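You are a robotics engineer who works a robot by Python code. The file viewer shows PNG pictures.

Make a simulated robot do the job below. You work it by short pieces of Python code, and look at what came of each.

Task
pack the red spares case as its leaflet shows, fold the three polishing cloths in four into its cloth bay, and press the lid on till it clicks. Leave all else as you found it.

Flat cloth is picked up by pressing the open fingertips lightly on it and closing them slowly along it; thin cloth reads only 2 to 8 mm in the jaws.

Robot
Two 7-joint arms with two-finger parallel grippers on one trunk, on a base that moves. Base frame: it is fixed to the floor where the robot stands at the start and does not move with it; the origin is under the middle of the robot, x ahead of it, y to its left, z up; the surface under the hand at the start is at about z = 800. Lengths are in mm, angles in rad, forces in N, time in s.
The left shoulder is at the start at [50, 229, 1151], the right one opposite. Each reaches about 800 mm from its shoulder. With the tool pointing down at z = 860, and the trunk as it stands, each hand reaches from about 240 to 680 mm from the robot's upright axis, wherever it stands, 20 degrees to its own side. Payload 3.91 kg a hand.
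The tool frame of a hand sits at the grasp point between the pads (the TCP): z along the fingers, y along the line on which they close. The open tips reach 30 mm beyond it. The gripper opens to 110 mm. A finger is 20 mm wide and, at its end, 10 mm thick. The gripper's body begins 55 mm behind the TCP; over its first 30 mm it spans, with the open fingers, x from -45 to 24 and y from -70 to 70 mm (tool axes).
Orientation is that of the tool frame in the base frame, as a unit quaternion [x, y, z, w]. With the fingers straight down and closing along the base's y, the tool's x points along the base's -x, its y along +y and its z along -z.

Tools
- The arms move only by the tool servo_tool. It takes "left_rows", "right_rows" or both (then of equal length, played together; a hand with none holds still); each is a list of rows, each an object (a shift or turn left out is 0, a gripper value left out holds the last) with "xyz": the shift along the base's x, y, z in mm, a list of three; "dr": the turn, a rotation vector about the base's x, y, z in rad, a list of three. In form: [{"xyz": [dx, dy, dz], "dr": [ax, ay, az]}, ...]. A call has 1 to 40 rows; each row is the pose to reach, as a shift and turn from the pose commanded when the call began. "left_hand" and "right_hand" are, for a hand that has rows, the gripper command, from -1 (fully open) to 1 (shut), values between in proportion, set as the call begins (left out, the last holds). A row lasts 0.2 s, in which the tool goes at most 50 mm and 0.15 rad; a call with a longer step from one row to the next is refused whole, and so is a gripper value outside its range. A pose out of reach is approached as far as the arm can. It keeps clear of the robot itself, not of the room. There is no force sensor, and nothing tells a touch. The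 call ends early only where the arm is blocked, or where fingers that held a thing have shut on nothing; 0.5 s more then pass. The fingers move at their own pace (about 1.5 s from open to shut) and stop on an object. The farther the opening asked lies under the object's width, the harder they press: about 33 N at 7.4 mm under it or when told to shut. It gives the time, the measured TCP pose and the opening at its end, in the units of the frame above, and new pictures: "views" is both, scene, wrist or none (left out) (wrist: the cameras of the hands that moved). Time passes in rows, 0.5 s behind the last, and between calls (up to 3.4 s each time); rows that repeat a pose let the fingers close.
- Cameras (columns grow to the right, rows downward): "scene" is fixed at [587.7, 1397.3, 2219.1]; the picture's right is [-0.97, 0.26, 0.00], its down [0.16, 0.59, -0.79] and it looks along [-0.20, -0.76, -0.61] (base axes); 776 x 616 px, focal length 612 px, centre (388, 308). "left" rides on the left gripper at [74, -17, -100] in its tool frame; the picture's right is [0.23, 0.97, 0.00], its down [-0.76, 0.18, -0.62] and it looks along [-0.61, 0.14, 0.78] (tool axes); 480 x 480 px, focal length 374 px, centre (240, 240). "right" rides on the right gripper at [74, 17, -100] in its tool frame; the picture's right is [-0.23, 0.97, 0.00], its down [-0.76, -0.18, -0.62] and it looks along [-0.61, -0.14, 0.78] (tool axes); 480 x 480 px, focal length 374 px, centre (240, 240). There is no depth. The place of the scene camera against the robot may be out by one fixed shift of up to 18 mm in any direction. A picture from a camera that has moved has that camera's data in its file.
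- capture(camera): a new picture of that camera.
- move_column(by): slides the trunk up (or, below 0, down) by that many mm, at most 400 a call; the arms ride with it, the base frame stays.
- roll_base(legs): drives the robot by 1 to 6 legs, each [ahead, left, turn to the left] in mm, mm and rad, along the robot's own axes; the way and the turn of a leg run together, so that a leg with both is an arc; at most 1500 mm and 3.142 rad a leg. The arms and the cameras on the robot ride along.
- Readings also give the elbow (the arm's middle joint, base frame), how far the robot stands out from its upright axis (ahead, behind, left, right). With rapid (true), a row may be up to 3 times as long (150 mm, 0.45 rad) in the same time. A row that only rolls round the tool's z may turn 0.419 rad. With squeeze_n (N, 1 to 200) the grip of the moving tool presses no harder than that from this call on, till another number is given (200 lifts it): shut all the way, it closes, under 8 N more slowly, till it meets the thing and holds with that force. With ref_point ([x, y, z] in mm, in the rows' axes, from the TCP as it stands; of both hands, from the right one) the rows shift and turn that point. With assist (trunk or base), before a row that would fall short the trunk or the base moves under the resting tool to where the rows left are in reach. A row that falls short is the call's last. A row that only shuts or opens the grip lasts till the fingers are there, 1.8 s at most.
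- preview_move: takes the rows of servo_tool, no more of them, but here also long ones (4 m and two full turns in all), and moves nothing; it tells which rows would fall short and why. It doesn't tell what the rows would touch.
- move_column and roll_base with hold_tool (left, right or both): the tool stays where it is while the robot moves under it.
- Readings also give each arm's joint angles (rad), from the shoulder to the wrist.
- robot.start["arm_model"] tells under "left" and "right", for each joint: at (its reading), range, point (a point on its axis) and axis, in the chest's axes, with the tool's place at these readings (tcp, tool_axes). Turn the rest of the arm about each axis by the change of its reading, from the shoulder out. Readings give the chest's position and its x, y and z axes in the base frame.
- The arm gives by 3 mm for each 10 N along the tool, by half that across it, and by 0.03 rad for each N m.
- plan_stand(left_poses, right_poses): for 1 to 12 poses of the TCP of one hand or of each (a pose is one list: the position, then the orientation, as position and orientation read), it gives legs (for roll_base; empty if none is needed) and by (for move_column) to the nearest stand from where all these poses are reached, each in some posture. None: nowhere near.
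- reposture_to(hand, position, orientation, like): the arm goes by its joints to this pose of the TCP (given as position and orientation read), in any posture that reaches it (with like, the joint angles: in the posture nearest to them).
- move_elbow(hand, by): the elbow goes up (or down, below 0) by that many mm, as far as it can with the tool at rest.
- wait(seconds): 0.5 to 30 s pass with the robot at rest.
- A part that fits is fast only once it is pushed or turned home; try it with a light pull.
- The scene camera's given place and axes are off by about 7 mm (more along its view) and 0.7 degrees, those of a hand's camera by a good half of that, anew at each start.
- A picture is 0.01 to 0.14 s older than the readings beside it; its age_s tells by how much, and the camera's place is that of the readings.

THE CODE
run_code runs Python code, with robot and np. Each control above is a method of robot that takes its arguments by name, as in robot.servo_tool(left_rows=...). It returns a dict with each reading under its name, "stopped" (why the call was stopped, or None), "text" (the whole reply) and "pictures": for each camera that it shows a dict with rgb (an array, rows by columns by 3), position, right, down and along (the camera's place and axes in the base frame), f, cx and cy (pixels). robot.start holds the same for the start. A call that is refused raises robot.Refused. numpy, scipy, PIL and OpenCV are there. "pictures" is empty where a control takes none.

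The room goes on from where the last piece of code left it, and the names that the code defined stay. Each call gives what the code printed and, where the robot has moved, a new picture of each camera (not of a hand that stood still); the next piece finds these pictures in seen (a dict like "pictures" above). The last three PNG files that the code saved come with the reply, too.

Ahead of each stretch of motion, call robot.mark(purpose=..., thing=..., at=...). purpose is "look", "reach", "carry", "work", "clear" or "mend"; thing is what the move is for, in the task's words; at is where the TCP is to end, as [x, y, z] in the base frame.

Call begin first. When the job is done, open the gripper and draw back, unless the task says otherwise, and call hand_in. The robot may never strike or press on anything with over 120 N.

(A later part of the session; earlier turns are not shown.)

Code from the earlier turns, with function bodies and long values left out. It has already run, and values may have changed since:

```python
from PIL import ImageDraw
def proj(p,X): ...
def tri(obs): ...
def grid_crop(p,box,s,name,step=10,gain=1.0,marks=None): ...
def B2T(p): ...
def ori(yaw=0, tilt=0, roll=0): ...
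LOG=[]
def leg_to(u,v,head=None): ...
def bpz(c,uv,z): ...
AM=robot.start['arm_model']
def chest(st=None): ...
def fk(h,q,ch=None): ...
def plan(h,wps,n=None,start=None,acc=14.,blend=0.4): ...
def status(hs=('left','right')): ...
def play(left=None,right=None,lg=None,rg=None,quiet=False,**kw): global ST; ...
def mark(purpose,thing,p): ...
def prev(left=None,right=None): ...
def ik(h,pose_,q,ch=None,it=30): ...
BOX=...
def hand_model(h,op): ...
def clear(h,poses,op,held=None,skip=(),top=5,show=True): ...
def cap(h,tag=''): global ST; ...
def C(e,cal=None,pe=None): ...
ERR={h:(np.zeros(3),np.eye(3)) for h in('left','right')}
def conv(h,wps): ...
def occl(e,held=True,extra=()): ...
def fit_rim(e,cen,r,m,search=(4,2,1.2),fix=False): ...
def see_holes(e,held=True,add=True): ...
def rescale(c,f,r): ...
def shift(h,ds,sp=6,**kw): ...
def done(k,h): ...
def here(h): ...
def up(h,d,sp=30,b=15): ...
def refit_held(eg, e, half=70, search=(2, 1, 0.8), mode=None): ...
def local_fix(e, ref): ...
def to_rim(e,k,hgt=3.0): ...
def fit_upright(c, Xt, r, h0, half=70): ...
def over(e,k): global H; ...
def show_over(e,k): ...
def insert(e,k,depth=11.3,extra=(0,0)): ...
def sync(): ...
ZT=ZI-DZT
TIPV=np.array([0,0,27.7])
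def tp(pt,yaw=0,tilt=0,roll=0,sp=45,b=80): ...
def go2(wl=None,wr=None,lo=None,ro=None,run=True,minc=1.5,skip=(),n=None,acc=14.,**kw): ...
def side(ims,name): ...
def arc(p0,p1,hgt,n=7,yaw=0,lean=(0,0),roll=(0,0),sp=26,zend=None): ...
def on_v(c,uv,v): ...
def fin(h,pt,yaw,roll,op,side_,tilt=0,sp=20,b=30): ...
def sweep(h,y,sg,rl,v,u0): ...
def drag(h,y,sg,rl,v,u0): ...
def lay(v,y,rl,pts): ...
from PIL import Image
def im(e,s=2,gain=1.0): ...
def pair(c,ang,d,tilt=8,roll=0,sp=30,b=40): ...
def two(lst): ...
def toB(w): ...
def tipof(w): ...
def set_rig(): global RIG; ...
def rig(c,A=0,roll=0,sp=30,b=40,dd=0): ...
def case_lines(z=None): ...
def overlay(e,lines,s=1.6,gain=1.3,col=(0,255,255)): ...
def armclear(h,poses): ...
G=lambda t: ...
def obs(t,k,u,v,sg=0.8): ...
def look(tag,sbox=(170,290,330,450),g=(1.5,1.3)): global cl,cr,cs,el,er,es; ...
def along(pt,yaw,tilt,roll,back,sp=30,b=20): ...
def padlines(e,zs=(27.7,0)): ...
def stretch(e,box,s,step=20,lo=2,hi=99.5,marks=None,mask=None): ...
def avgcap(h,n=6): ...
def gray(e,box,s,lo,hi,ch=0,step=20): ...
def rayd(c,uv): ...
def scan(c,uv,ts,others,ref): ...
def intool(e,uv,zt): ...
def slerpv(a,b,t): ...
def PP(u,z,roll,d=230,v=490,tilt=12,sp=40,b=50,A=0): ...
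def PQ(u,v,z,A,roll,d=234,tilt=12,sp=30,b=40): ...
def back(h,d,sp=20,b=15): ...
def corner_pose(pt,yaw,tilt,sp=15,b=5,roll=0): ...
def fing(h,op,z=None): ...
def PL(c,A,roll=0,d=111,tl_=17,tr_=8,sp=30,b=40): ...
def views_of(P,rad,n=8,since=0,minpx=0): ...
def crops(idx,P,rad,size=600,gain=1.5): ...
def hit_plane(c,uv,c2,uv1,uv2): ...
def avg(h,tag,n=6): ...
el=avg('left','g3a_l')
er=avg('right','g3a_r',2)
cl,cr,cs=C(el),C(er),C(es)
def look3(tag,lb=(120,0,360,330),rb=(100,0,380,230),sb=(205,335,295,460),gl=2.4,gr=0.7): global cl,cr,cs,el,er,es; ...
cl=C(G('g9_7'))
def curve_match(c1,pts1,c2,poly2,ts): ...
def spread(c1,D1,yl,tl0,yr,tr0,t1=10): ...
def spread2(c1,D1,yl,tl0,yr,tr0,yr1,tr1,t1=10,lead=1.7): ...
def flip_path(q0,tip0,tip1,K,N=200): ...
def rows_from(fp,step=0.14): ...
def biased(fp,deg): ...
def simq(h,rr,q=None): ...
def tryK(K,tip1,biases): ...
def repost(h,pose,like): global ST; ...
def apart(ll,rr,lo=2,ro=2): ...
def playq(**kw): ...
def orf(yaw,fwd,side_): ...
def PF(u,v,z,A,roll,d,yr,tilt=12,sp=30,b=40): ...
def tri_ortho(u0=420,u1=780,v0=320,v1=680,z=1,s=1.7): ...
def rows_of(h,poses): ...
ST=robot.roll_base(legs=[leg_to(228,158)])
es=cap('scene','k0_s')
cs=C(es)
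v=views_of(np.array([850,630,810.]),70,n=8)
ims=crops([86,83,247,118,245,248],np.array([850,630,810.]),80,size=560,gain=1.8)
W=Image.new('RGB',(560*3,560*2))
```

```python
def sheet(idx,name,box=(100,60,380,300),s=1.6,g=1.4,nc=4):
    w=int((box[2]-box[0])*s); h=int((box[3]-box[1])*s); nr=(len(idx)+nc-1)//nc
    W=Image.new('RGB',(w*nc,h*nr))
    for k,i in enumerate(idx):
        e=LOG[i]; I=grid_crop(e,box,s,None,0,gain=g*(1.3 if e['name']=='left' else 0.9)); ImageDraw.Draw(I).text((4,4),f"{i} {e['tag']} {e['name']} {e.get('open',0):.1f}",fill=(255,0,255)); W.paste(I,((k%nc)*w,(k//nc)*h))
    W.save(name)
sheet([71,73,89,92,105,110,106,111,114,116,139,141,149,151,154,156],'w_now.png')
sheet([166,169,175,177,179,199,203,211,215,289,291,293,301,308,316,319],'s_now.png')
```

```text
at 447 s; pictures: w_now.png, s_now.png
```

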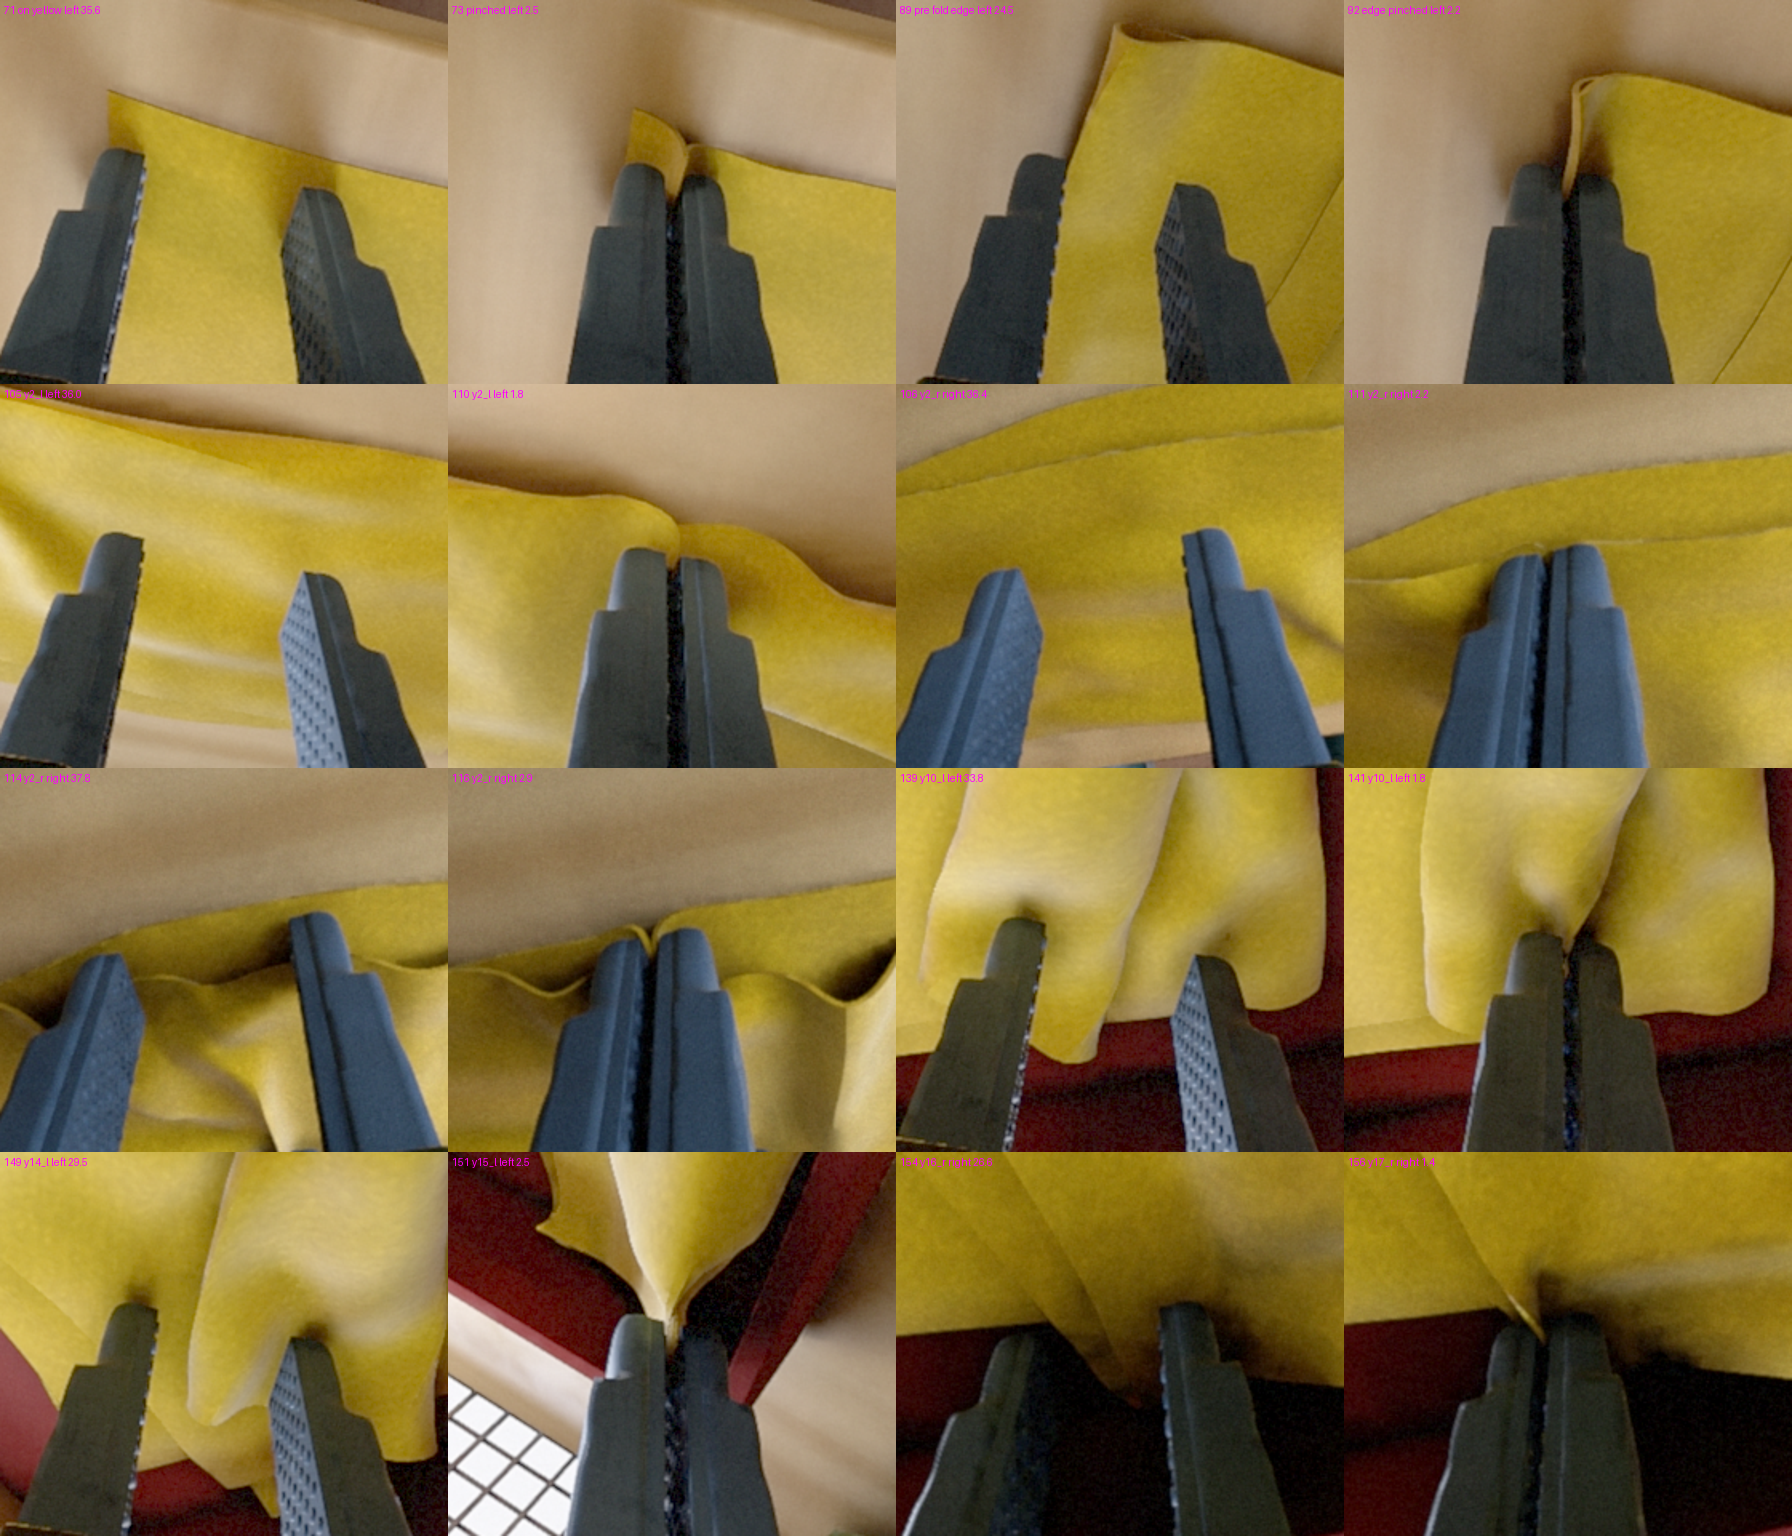

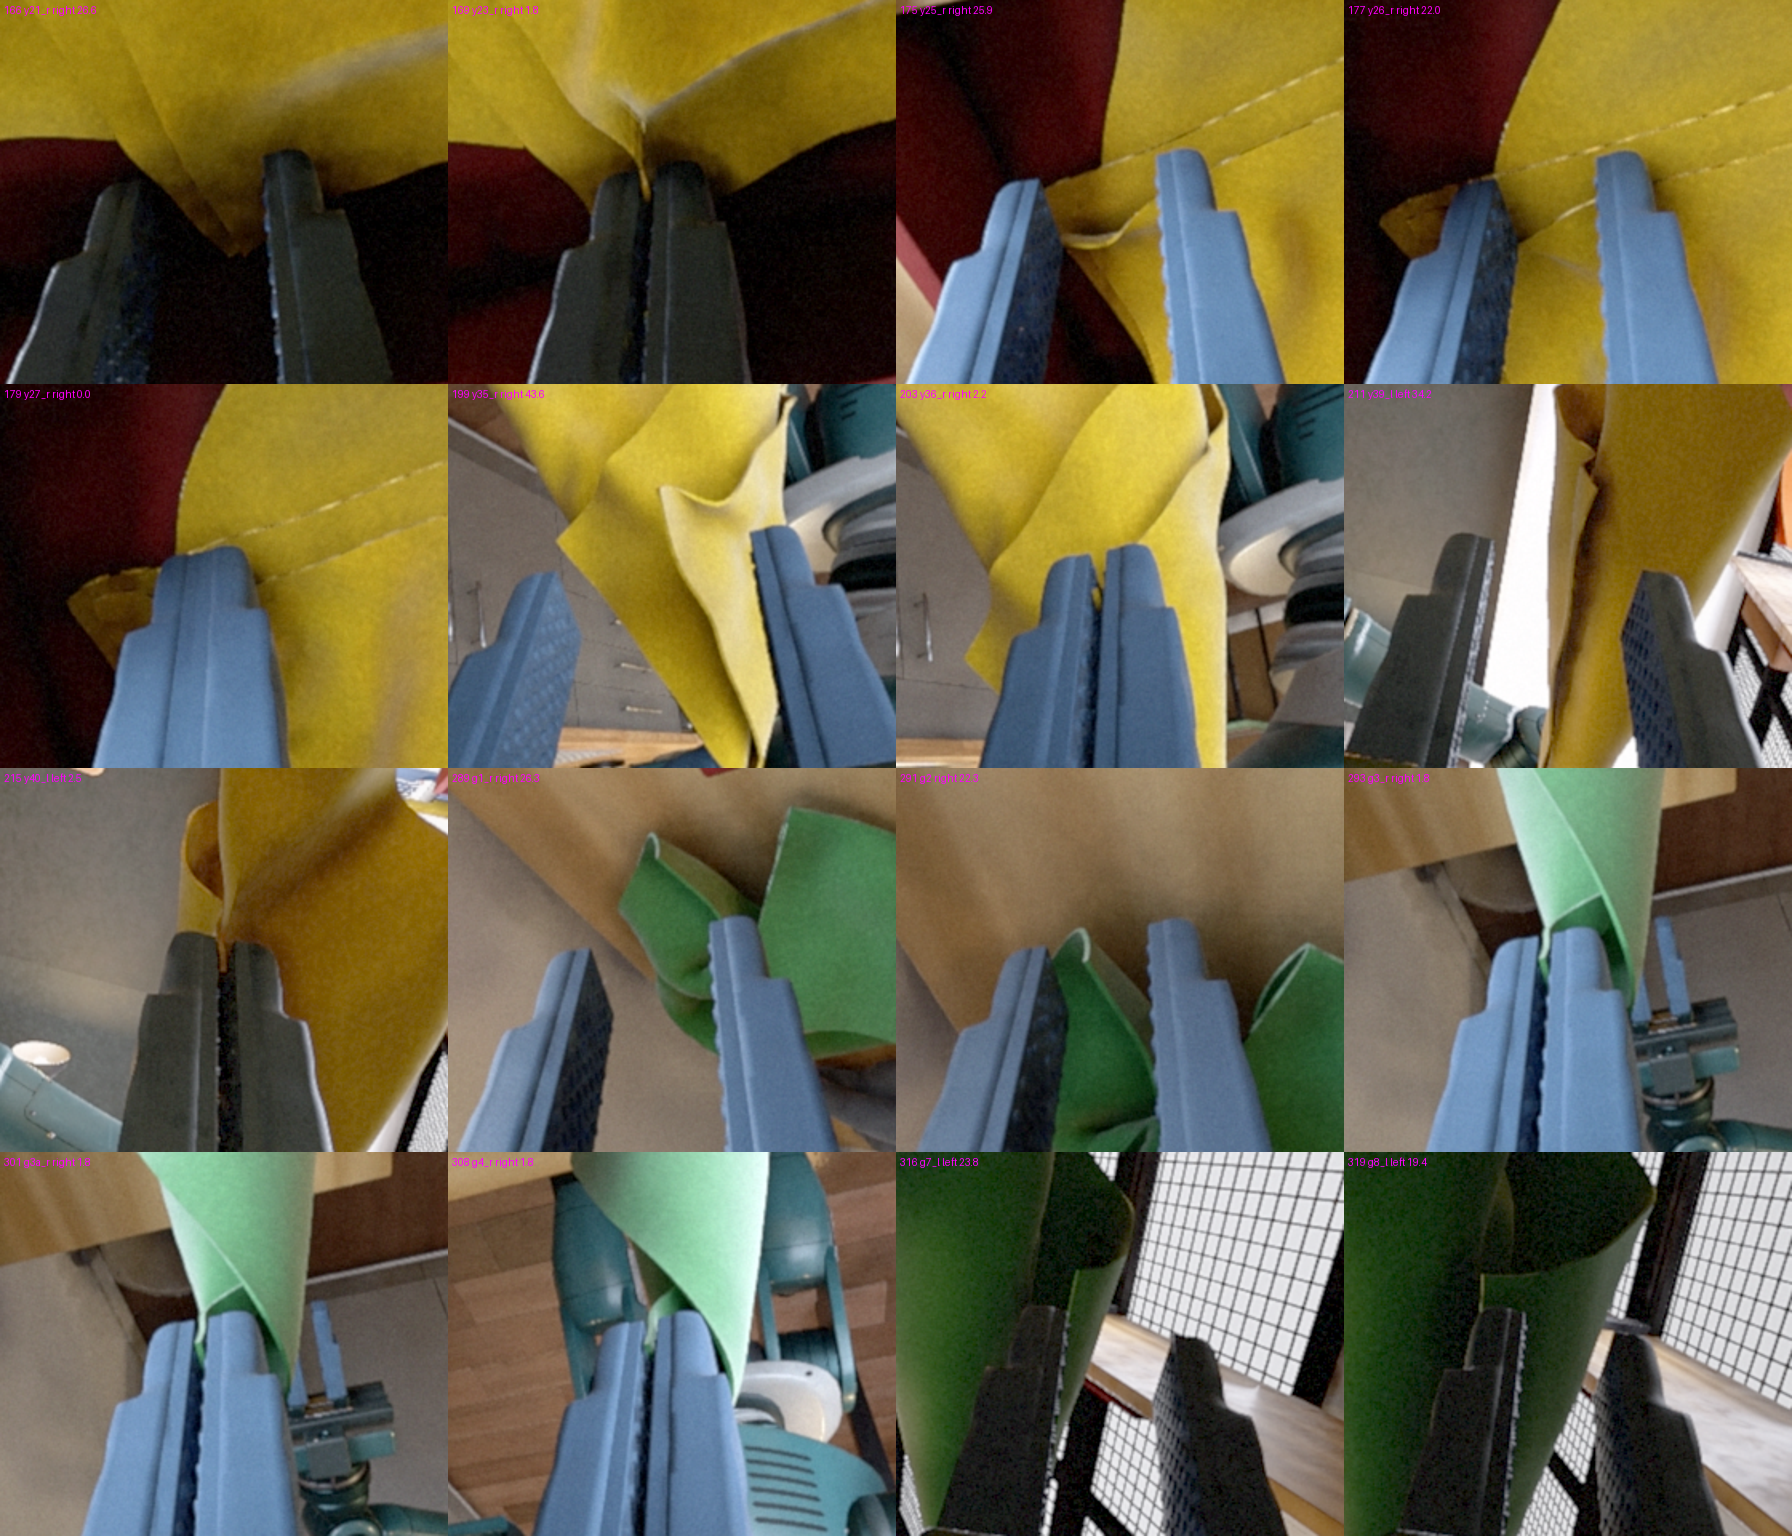

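```python
print(ST['robot x, y, heading'], B2T([*ST['robot x, y, heading'][:2],0]), chest())
```

```text
[275.4, 66.9, -0.366] [232.37572193 162.24146775   0.        ] (array([ 228.49744838,  162.55610134, 1108.5       ]), array([[ 0.99999704, -0.00830198,  0.00003627],
       [ 0.00830198,  0.99999704, -0.00009319],
       [ 0.        ,  0.0001    ,  1.        ]]))
at 447 s; pictures: none, as the robot has not moved
```

```python
def sim_at(h,stand,wps,dz=0,show=True):
    b=B2T([*ST['robot x, y, heading'][:2],0]); sh=np.array([stand[0]-b[0],stand[1]-b[1],dz]); cp,cR=chest(); ch=(cp+sh,cR)
    p,Q=here(h); tr=plan(h,wps,start=(p+sh,Q)); q=np.array(ST[h+'_joint angles']); worst=0; mc=1e9; lim=[]
    lo_,hi_=np.array(AM[h]['range']).T
    for w in tr:
        q,e=ik(h,w,q,ch); worst=max(worst,e); p,Q,Pj,Ax=fk(h,q,ch); X=np.vstack([np.linspace(Pj[1],Pj[3],10),np.linspace(Pj[3],Pj[5],14)])
        for bb in('shelf','leaflet','table'):
            lo,hi=BOX[bb]; d=np.maximum(np.array(lo)-X,X-np.array(hi)); mc=min(mc,np.linalg.norm(np.maximum(d,0),axis=1).min()-48)
        lim.append(np.minimum(q-lo_,hi_-q))
    if show: print(h,stand,len(tr),'rows ik',round(worst,1),'clear',round(mc),'q',q.round(2),'margin',np.min(lim,0).round(2),'elbow',Pj[3].round(0),'sw',round(np.linalg.norm(Pj[5]-Pj[1])))
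    return q
for st in [(228,540),(228,580),(215,600),(228,620)]:
  for yw in (360,378):
    sh=st[1]-162
    sim_at('right',st,[tp([700,83+sh+20,945],180,10,0),tp([730,590,920],270,8,0),tp([775,630,880],yw,22,0),tp([828,647,805],yw,22,0)])
```

```text
right (228, 540) 39 rows ik 0.1 clear -12 q [ 1.53 -0.29 -1.99  0.7  -1.64  1.08 -2.04] margin [0.67 0.11 0.27 0.51 1.22 0.45 0.28] elbow [ 566.  420. 1088.] sw 587
right (228, 540) 42 rows ik 0.3 clear -12 q [ 1.53 -0.19 -1.94  0.82 -1.63  0.99 -2.34] margin [0.67 0.21 0.27 0.51 1.22 0.45 0.28] elbow [ 576.  391. 1089.] sw 576
right (228, 580) 39 rows ik 0.3 clear -12 q [ 1.57 -0.14 -1.99  0.92 -1.68  1.06 -1.97] margin [0.67 0.27 0.27 0.51 1.18 0.46 0.28] elbow [ 580.  414. 1100.] sw 565
right (228, 580) 42 rows ik 0.3 clear -12 q [ 1.56 -0.05 -1.95  1.   -1.67  0.97 -2.3 ] margin [0.67 0.35 0.27 0.51 1.18 0.46 0.28] elbow [ 584.  388. 1098.] sw 555
right (215, 600) 39 rows ik 0.3 clear -12 q [ 1.56 -0.09 -1.99  0.91 -1.68  1.05 -2.02] margin [0.67 0.31 0.27 0.51 1.18 0.46 0.28] elbow [ 569.  422. 1099.] sw 565
right (215, 600) 42 rows ik 0.3 clear -12 q [ 1.55 -0.01 -1.94  0.98 -1.66  0.97 -2.36] margin [0.67 0.39 0.27 0.51 1.19 0.46 0.28] elbow [ 573.  396. 1096.] sw 557
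right (228, 620) 39 rows ik 0.3 clear -12 q [ 1.6  -0.   -2.    1.08 -1.72  1.04 -1.94] margin [0.67 0.4  0.27 0.51 1.14 0.47 0.28] elbow [ 586.  413. 1108.] sw 545
right (228, 620) 42 rows ik 0.3 clear -12 q [ 1.58  0.08 -1.96  1.13 -1.7   0.96 -2.28] margin [0.67 0.48 0.27 0.51 1.16 0.47 0.28] elbow [ 587.  389. 1104.] sw 537
at 447 s; pictures: none, as the robot has not moved
```

```python
def tq(pt,yaw,fwd,side_=0,sp=45,b=60):
    Q=orf(yaw,fwd,side_); return (np.array(pt,float)-Q@np.array(TIPV),Q,sp,b)
for st in [(222,590)]:
    sh=st[1]-162
    sim_at('right',st,[tq([700,83+sh+20,940],180,19,0),tq([730,580,915],270,20,2),tq([778,632,872],368,22,3),tp([828,647,805],368,22,0)])
    sim_at('left',st,[tp([620,730,970],-90,40,0),tp([st[0]+363,st[1]+180,985],-90,66,0)])
print(np.round(ori(368,22,0),2),np.round(orf(368,22,3),2))
```

```text
right (222, 590) 40 rows ik 0.3 clear 55 q [ 1.64 -0.11 -2.12  0.96 -1.52  0.93 -2.13] margin [0.66 0.29 0.26 0.5  1.32 0.99 0.26] elbow [ 576.  415. 1119.] sw 560
left (222, 590) 10 rows ik 0.1 clear 137 q [ 0.94  1.4  -1.    2.04  2.53 -1.03 -1.3 ] margin [1.49 1.11 1.24 0.42 0.33 0.59 1.7 ] elbow [ 327. 1123. 1076.] sw 354
[[-0.92 -0.14  0.37]
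 [-0.13  0.99  0.05]
 [-0.37  0.   -0.93]] [[-0.92 -0.15  0.37]
 [-0.14  0.99  0.05]
 [-0.38 -0.   -0.93]]
at 447 s; pictures: none, as the robot has not moved
```

```python
P=np.array([330,1150,1076.]); print(proj(cs,P),proj(cs,np.array([330,1150,0.])),proj(cs,np.array([222,900,0.])), cs['position'])
out=[]
for i,e in enumerate(LOG):
    if e['name']=='scene': continue
    c=C(e); d=P-c['position']; z=d@c['along']
    if z>50:
        uv=proj(c,P)
        if 10<uv[0]<470 and 10<uv[1]<330: out.append((i,e['tag'],uv.round(0)))
print(out)
ims=[]
for i,_,uv in out[:6]:
    ims.append(grid_crop(LOG[i],(0,0,480,400),1.1,None,0,gain=1.3,marks=[uv]))
if ims: side(ims[:3],'w_now.png')
```

```text
[253.19058966 694.21585874] [307.1510323  849.80288823] [359.85594397 749.11236436] [  51.41719714 1531.40071578 2221.93957774]
[(187, 'y31_r', array([431., 319.])), (206, 'y37_r', array([404., 307.])), (209, 'y38_r', array([404., 307.])), (340, 'g13_r', array([31., 35.]))]
at 447 s; pictures: w_now.png
```

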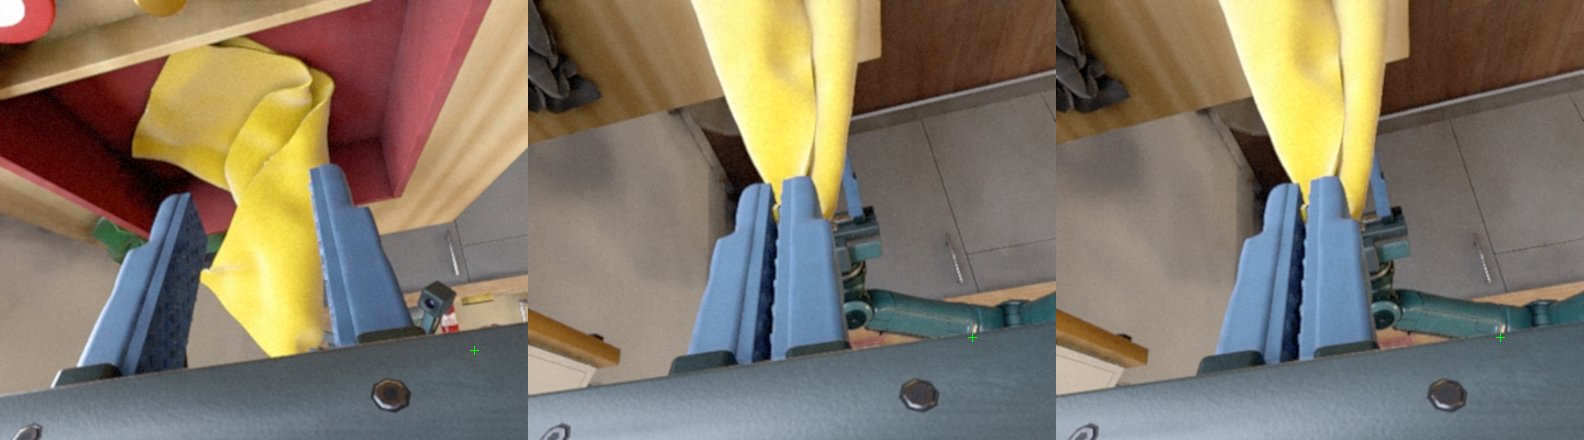

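```python
c=C(LOG[206])
for uv in [(330,103),(400,86),(470,70)]: print(bpz(c,np.array(uv,float),0).round(0))
c=C(LOG[340]); im(LOG[340],1.6,1.3).save('w_now.png')
```

```text
[ 265. 1616.    0.]
[ -39. 1610.    0.]
[-328. 1611.    0.]
at 447 s; pictures: w_now.png
```

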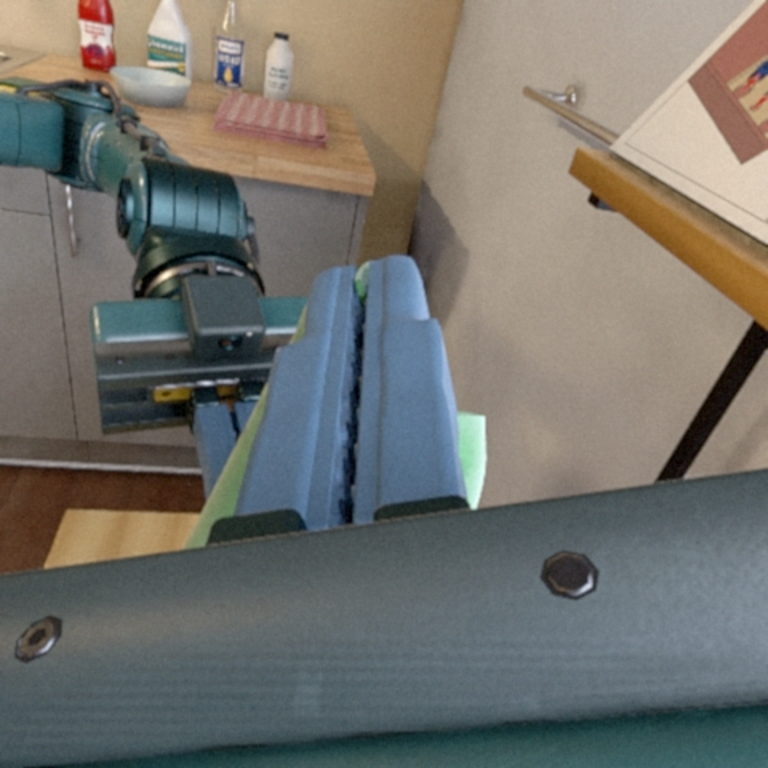

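```python
print([ (k,v) for k,v in ST.items() if 'stand' in k or 'out' in k])
mark('reach','grey polishing cloth',[686,511,978])
ST=robot.roll_base(legs=[leg_to(218,590)]); sync(); print(ST['stopped']); status()
print(B2T([*ST['robot x, y, heading'][:2],0]),ST['robot x, y, heading'])
look('k1',(90,400,260,560))
```

```text
[("left joints allow a turn about the tool's z of", [2.967, -3.316]), ("right joints allow a turn about the tool's z of", [0.349, -5.76]), ('stands out', [490.0, 300.0, 470.0, 450.0])]
stopped in leg 1: the robot was blocked (the scanner: something stands in the base's way); the commanded pose is now the measured one
left t 454.1 at [653.9 577.9 975.6] err [0. 0. 0.] [0. 0. 0.] open 15.5 elbow [ 516.  911. 1092.] q [ 1.48  0.68 -1.34  2.08  1.31 -1.44 -0.05]
right t 454.1 at [667.5 410.8 977.2] err [0. 0. 0.] [0. 0. 0.] open 16.2 elbow [ 477.  125. 1283.] q [ 2.31  0.54 -2.31  2.02 -1.29  0.71  2.78]
[213.39153422 501.02960304   0.        ] [380.6, 389.5, -0.367]
at 454 s; pictures: scene, right, left, w_now.png, s_now.png
```

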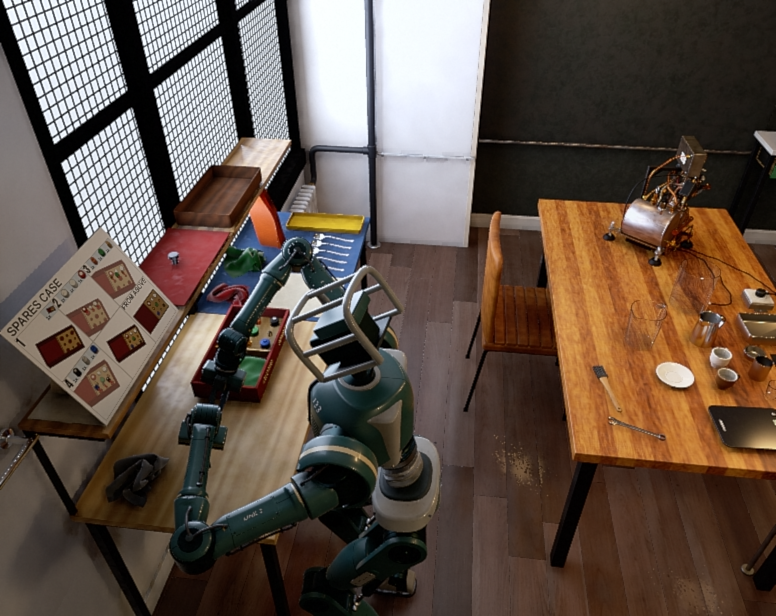

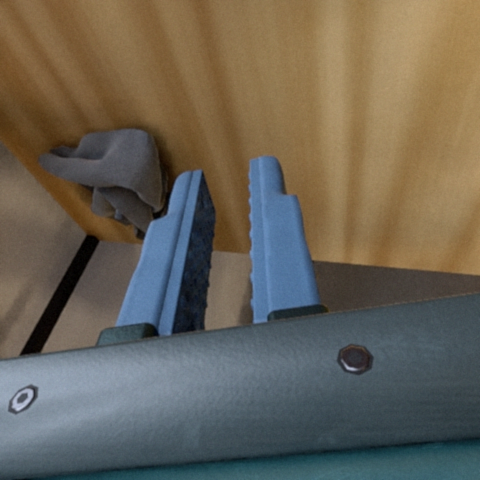

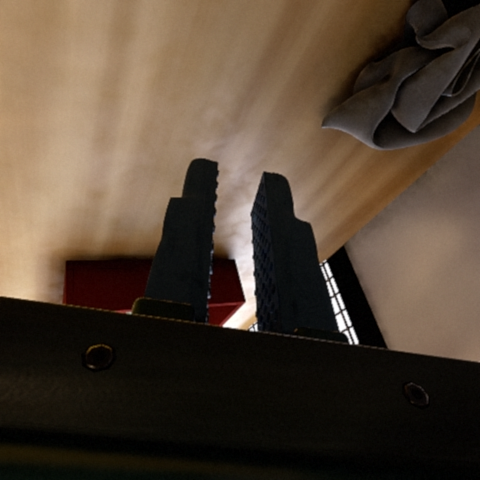

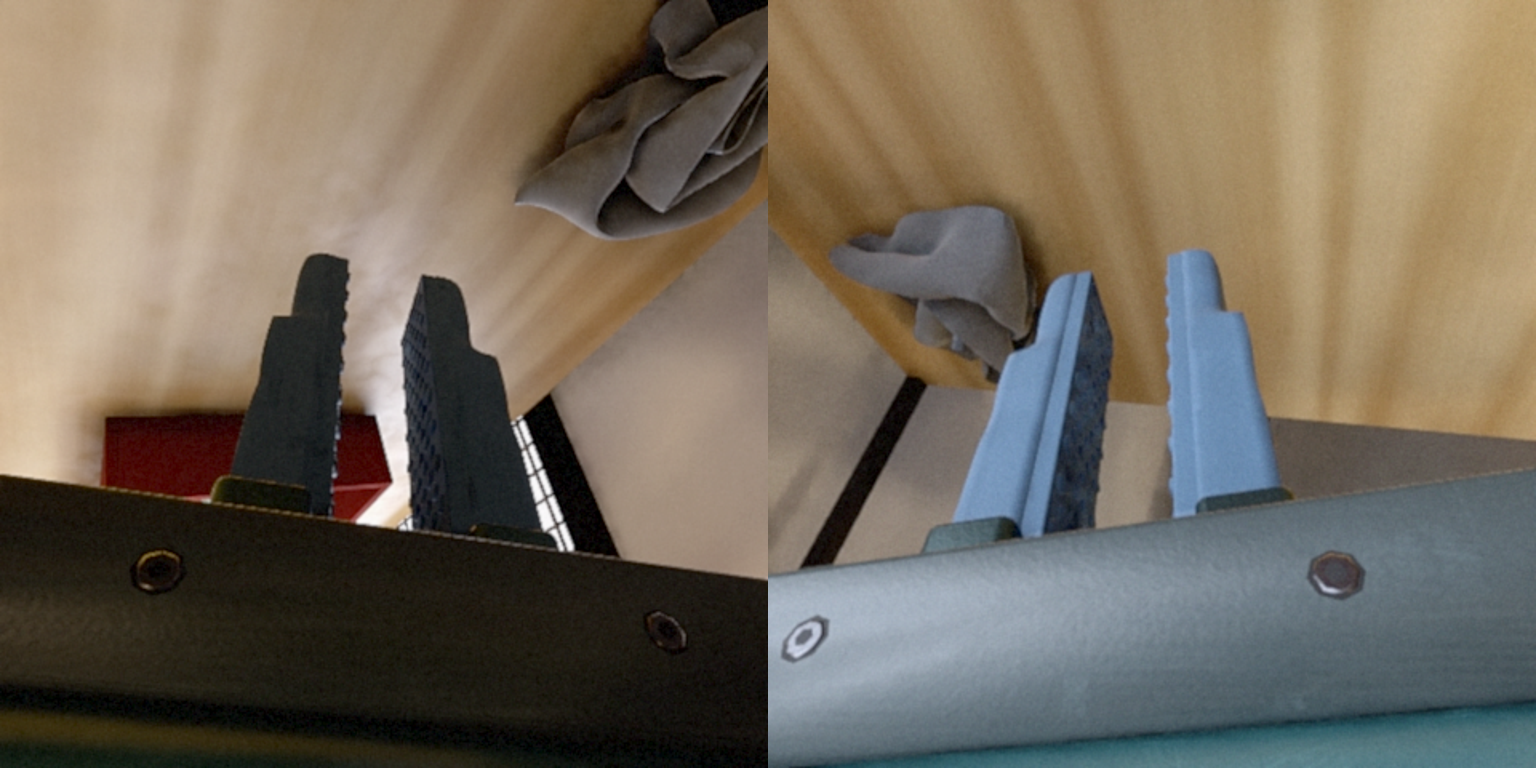

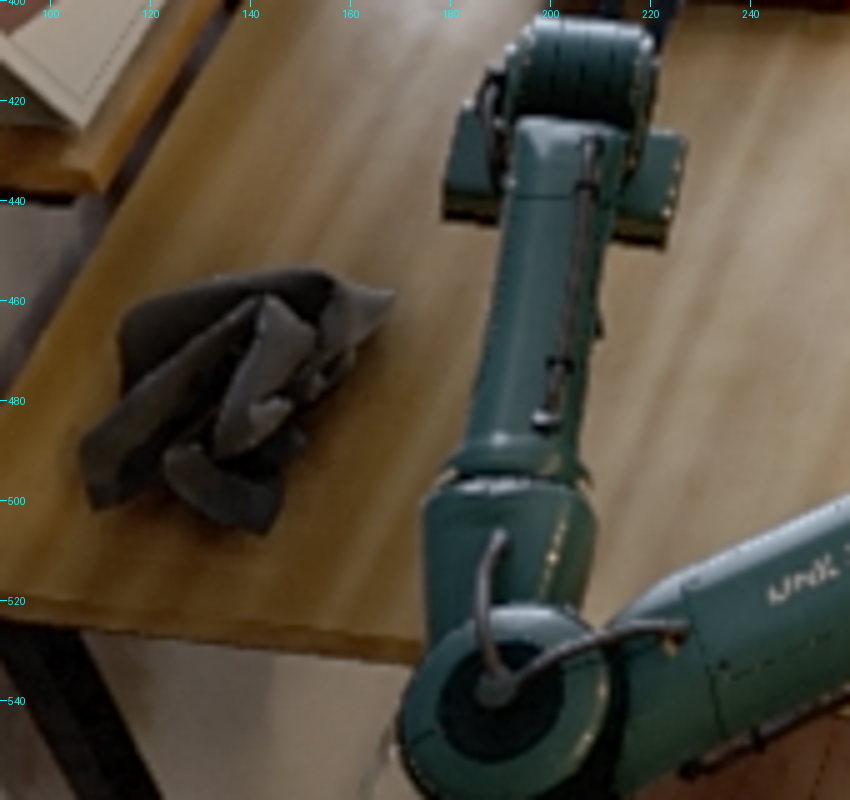

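```python
a=grid_crop(el,(310,0,480,170),5,None,10,gain=2.0); b=grid_crop(er,(30,110,190,260),5.5,None,10,gain=1.3); side([a,b],'w_now.png')
X,r_=tri([(cl,322.5,127),(cs,168.5,459)]); print(X,r_, proj(cr,X))
v=views_of(X,45,n=12); print([(x[1],x[2],x[4]) for x in v])
ims=crops([x[1] for x in v if x[1]<378][:6],X,55,size=520,gain=1.6)
W=Image.new('RGB',(520*3,520*2))
for i,I in enumerate(ims): W.paste(I,((i%3)*520,(i//3)*520))
W.save('s_now.png')
```

```text
[814.6003977  498.9092119  804.92404991] [array([ 0.3, -1.2]), array([ 0.1, -0.4])] [141.76769301 122.04083431]
[(87, 'dragged', array([704., 375., 929.])), (84, 'swept', array([727., 385., 958.])), (346, 'g15_r', array([631., 352., 956.])), (289, 'g1_r', array([763., 199., 951.])), (95, 'hanging', array([ 639.,  371., 1080.])), (380, 'k1_r', array([ 625.,  318., 1039.])), (288, 'g1_l', array([ 577.,  658., 1035.])), (379, 'k1_l', array([ 599.,  667., 1037.])), (118, 'y2_r', array([ 550.,  368., 1102.])), (245, 'n3_r', array([545., 281., 979.])), (97, 'laid', array([479., 713., 920.])), (101, 'l_now', array([479., 713., 920.]))]
at 454 s; pictures: w_now.png, s_now.png
```

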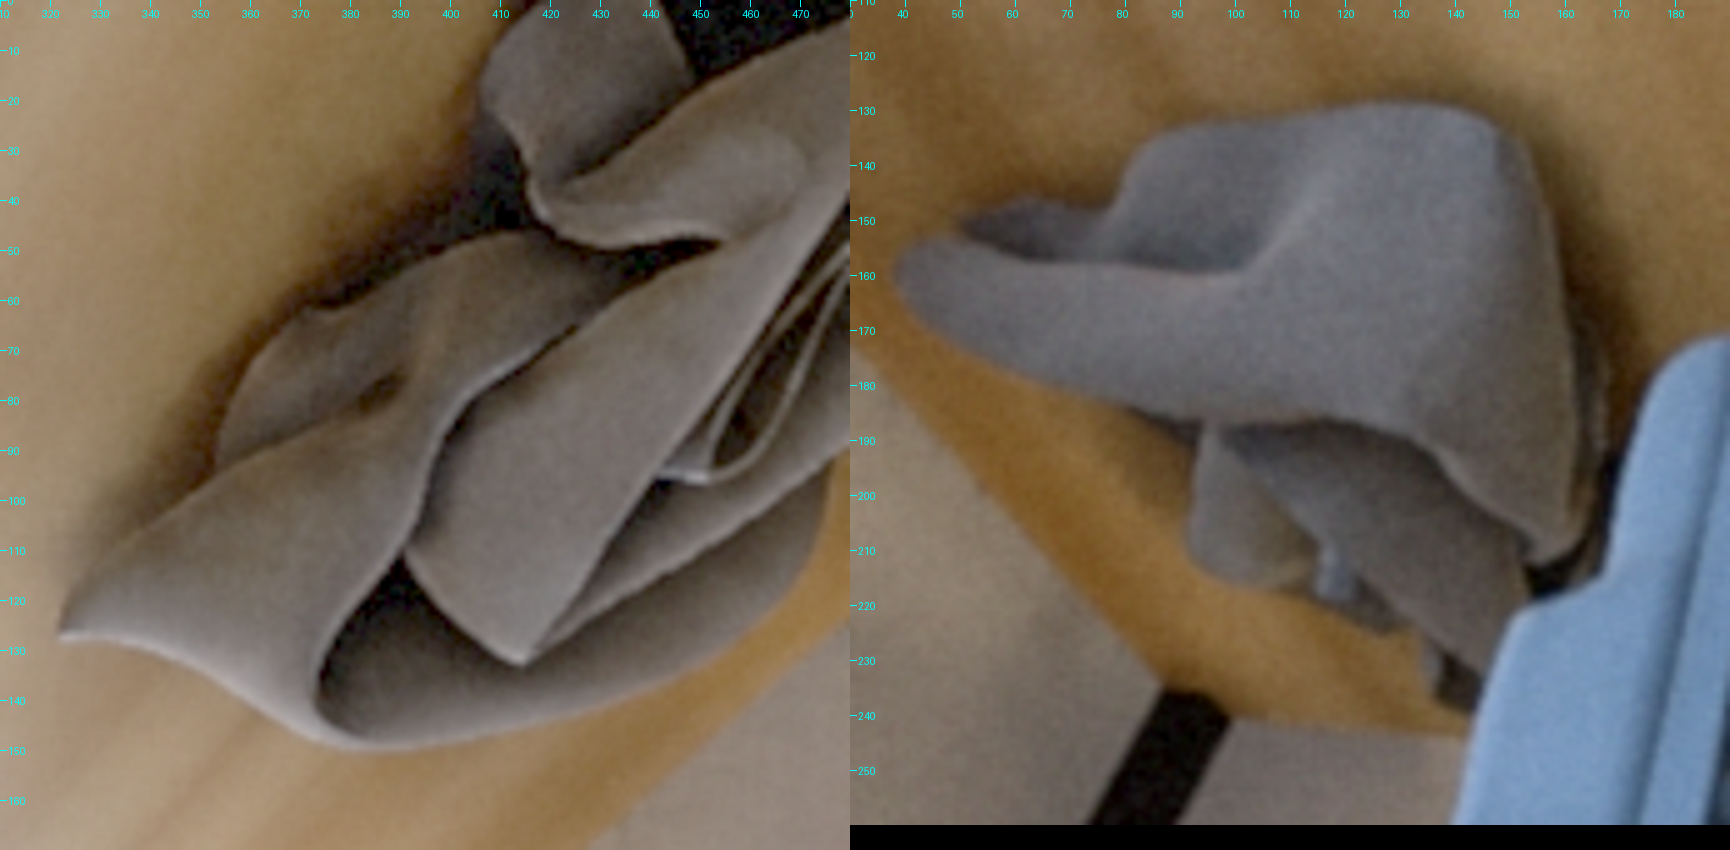

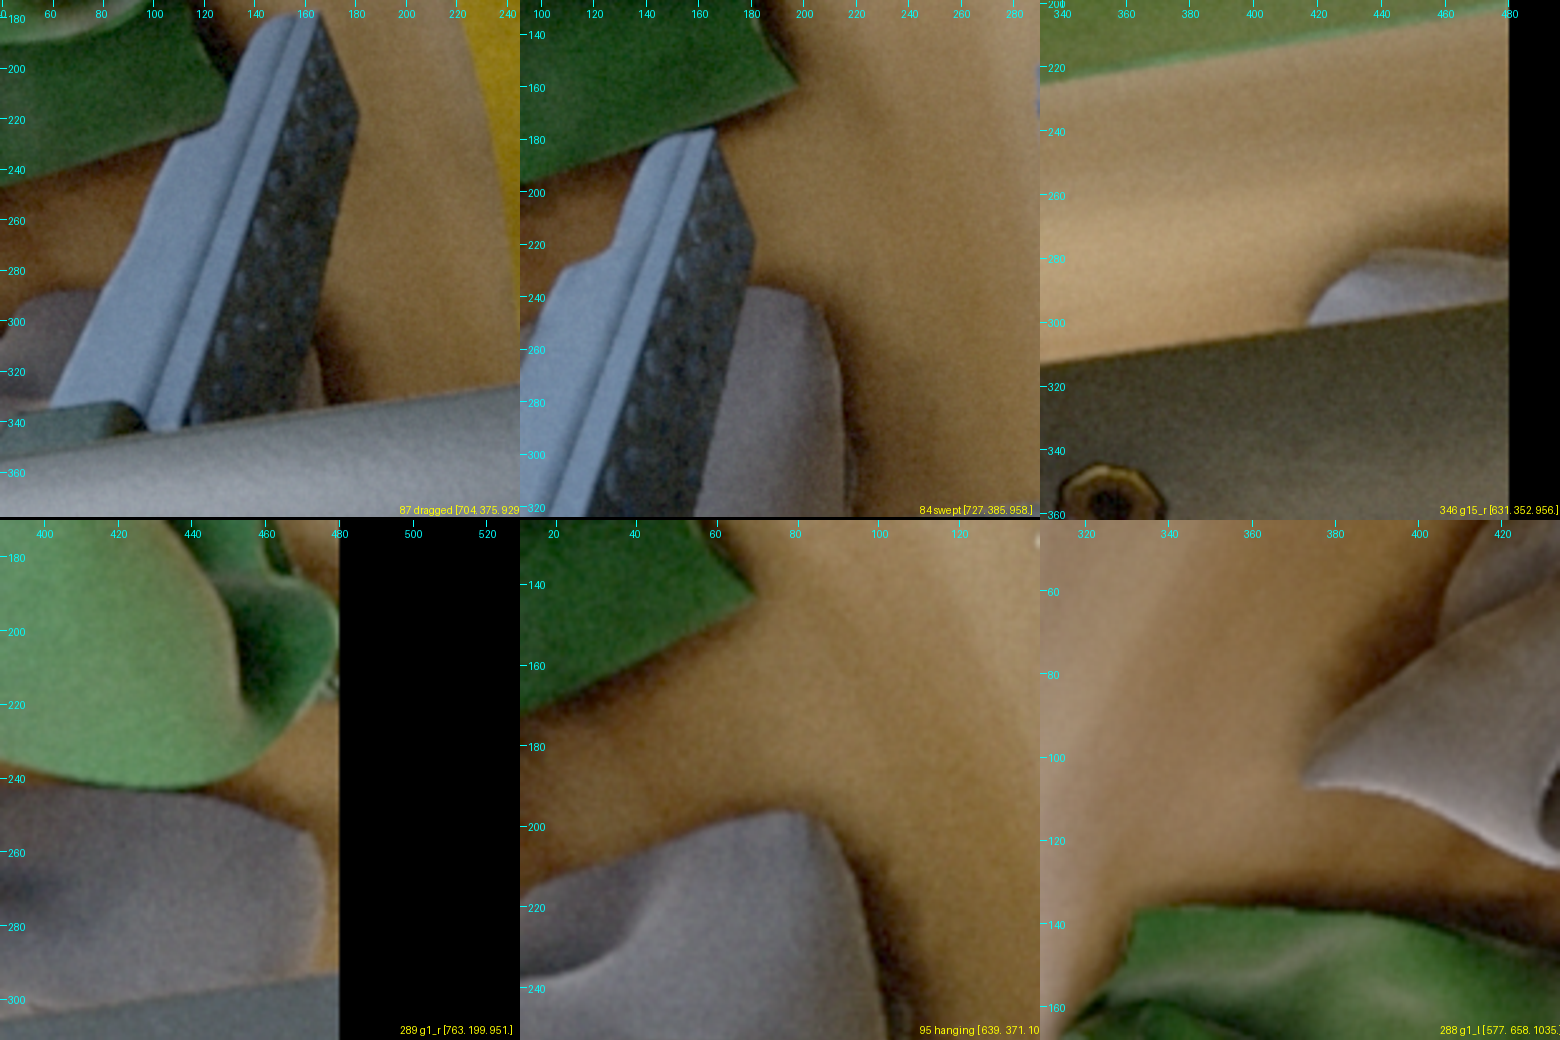

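```python
YG,TG=385,26
g0=np.array([823,646,ZT+2.])
pre=corner_pose(g0,YG,TG); Qg=pre[1]
pre=(pre[0]-Qg[:,2]*42,Qg,35,20)
print(tipof(pre))
wr=[tq([690,450,940],170,19,0),tq([735,540,915],275,21,6),tq([785,612,875],372,24,10),pre]
wl=[tp([615,640,975],-90,40,0),tp([576,685,985],-90,66,0)]
sim_at('right',(213,501),wr+[corner_pose(g0,YG,TG)])
pa=go2(wl,wr,ro=38,run=False)
```

```text
[814.45927471 642.01739439 845.726812  ]
right (213, 501) 43 rows ik 0.3 clear 54 q [ 1.51 -0.35 -2.04  0.59 -1.48  0.89 -2.55] margin [0.66 0.05 0.25 0.5  1.32 1.02 0.25] elbow [ 550.  394. 1083.] sw 595
left 41 rows; clear: body-shelf 97@0, body-leaflet 123@4, neck-shelf 126@16
right 41 rows; clear: finger-grey -14@40, cam-shelf 40@14, finger-table 42@40
hands apart 45
every row is in reach
at 454 s; pictures: scene
```

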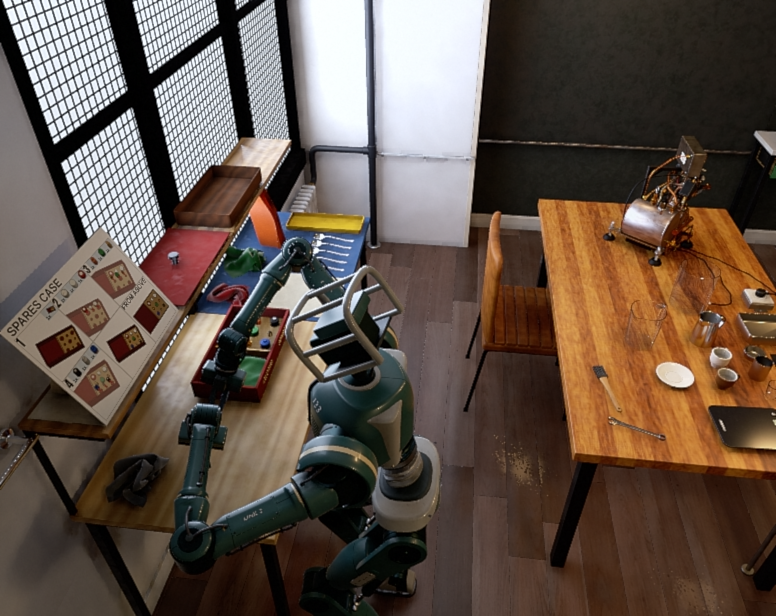

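```python
def go3(wl,wr,nl=None,nr=None,lo=None,ro=None,run=True,skip=(),minc=1.5,extra=None,**kw):
    from scipy.spatial.distance import cdist
    ws={'left':wl,'right':wr}; ns={'left':nl,'right':nr}; cw={h:conv(h,w) for h,w in ws.items()}; pa={}; tr={}
    for h in ws:
        pa[h]=plan(h,cw[h][0],n=ns[h]); tr[h]=plan(h,ws[h],n=len(pa[h]),start=here(h)); print(h,end=' ')
        m=clear(h,tr[h],max(ST[h+'_opening'],{'left':lo,'right':ro}[h] or 0),None,skip,top=3); assert m>minc or not run
    N=max(len(p) for p in pa.values())
    for h in ws: pa[h]+=[pa[h][-1]]*(N-len(pa[h])); tr[h]+=[tr[h][-1]]*(N-len(tr[h]))
    Ml,Mr=hand_model('left',max(ST['left_opening'],lo or 0)),hand_model('right',max(ST['right_opening'],ro or 0))
    cat=lambda M:(np.vstack([v[0] for v in M.values()]),np.concatenate([np.full(len(v[0]),v[1]) for v in M.values()]))
    (Xl,rl),(Xr,rr)=cat(Ml),cat(Mr)
    dd=[(cdist(a[0]+Xl@a[1].T,b[0]+Xr@b[1].T)-rl[:,None]-rr[None]).min() for a,b in zip(tr['left'],tr['right'])]; print('hands apart',round(min(dd)),'@',int(np.argmin(dd)))
    if not run: prev(**pa); return pa
    assert min(dd)>4
    play(**pa,lg=lo,rg=ro,**kw)
    for h in ws: ERR[h]=cw[h][1]
YG,TG=385,28
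pre=corner_pose(g0,YG,TG); Qg=pre[1]; pre=(pre[0]-Qg[:,2]*42,Qg,35,20)
wr=[tq([690,450,940],170,19,0),tq([735,540,915],275,22,6),tq([783,612,875],372,25,11),pre]
pa=go3(wl,wr+[corner_pose(g0+[3,3,-3],YG,TG)],nl=18,ro=38,run=False,skip=['grey'])
pa=go3(wl,wr,nl=18,nr=40,ro=38,run=False,skip=['grey'])
```

```text
left 18 rows; clear: body-shelf 97@0, body-leaflet 123@1, neck-shelf 126@7
right 43 rows; clear: finger-table 1@42, cam-shelf 40@14, cam-table 62@42
hands apart 60 @ 31
every row is in reach
left 18 rows; clear: body-shelf 97@0, body-leaflet 123@1, neck-shelf 126@7
right 40 rows; clear: cam-shelf 40@14, finger-table 41@39, wrist-shelf 66@37
hands apart 60 @ 31
every row is in reach
at 454 s; pictures: scene
```

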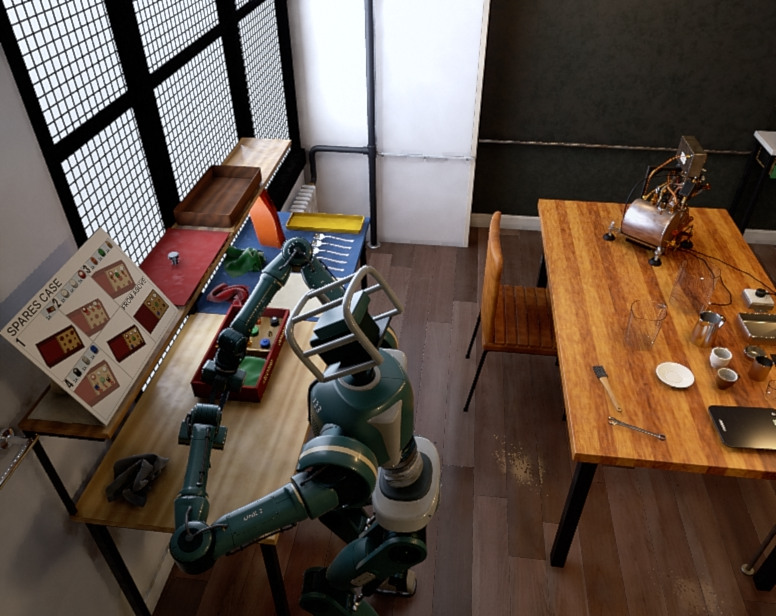

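```python
mark('reach','grey polishing cloth',pre[0])
go3(wl,wr,nl=18,nr=40,lo=25,ro=38,skip=['grey'])
look('k2',(110,440,230,560),g=(1.5,1.3))
GCp=[np.array(p,float) for p in [(818,658.5,802),(829,658,805),(842,657.5,810.5),(857,654.6,816)]]
grid_crop(er,(120,60,380,320),3.6,'w_now.png',10,gain=1.4,marks=[proj(cr,p) for p in GCp])
```

```text
left 18 rows; clear: body-shelf 97@0, body-leaflet 123@1, neck-shelf 126@7
right 40 rows; clear: cam-shelf 40@14, finger-table 41@39, wrist-shelf 66@37
hands apart 57 @ 31
left t 462.4 at [576.9 712.8 996.3] err [-0.1 -0.4 -0.1] [0.1 0.1 0.2] open 24.5 elbow [ 313. 1035. 1084.] q [ 0.91  1.45 -0.98  2.06  2.56 -1.02 -1.33]
right t 462.4 at [804.3 634.5 871. ] err [-0.8  0.1 -0.5] [ 0.2  0.  -0.1] open 38.2 elbow [ 565.  357. 1127.] q [ 1.66 -0.22 -2.04  0.91 -1.55  0.87 -2.34]
at 462 s; pictures: scene, right, left, s_now.png, w_now.png
```

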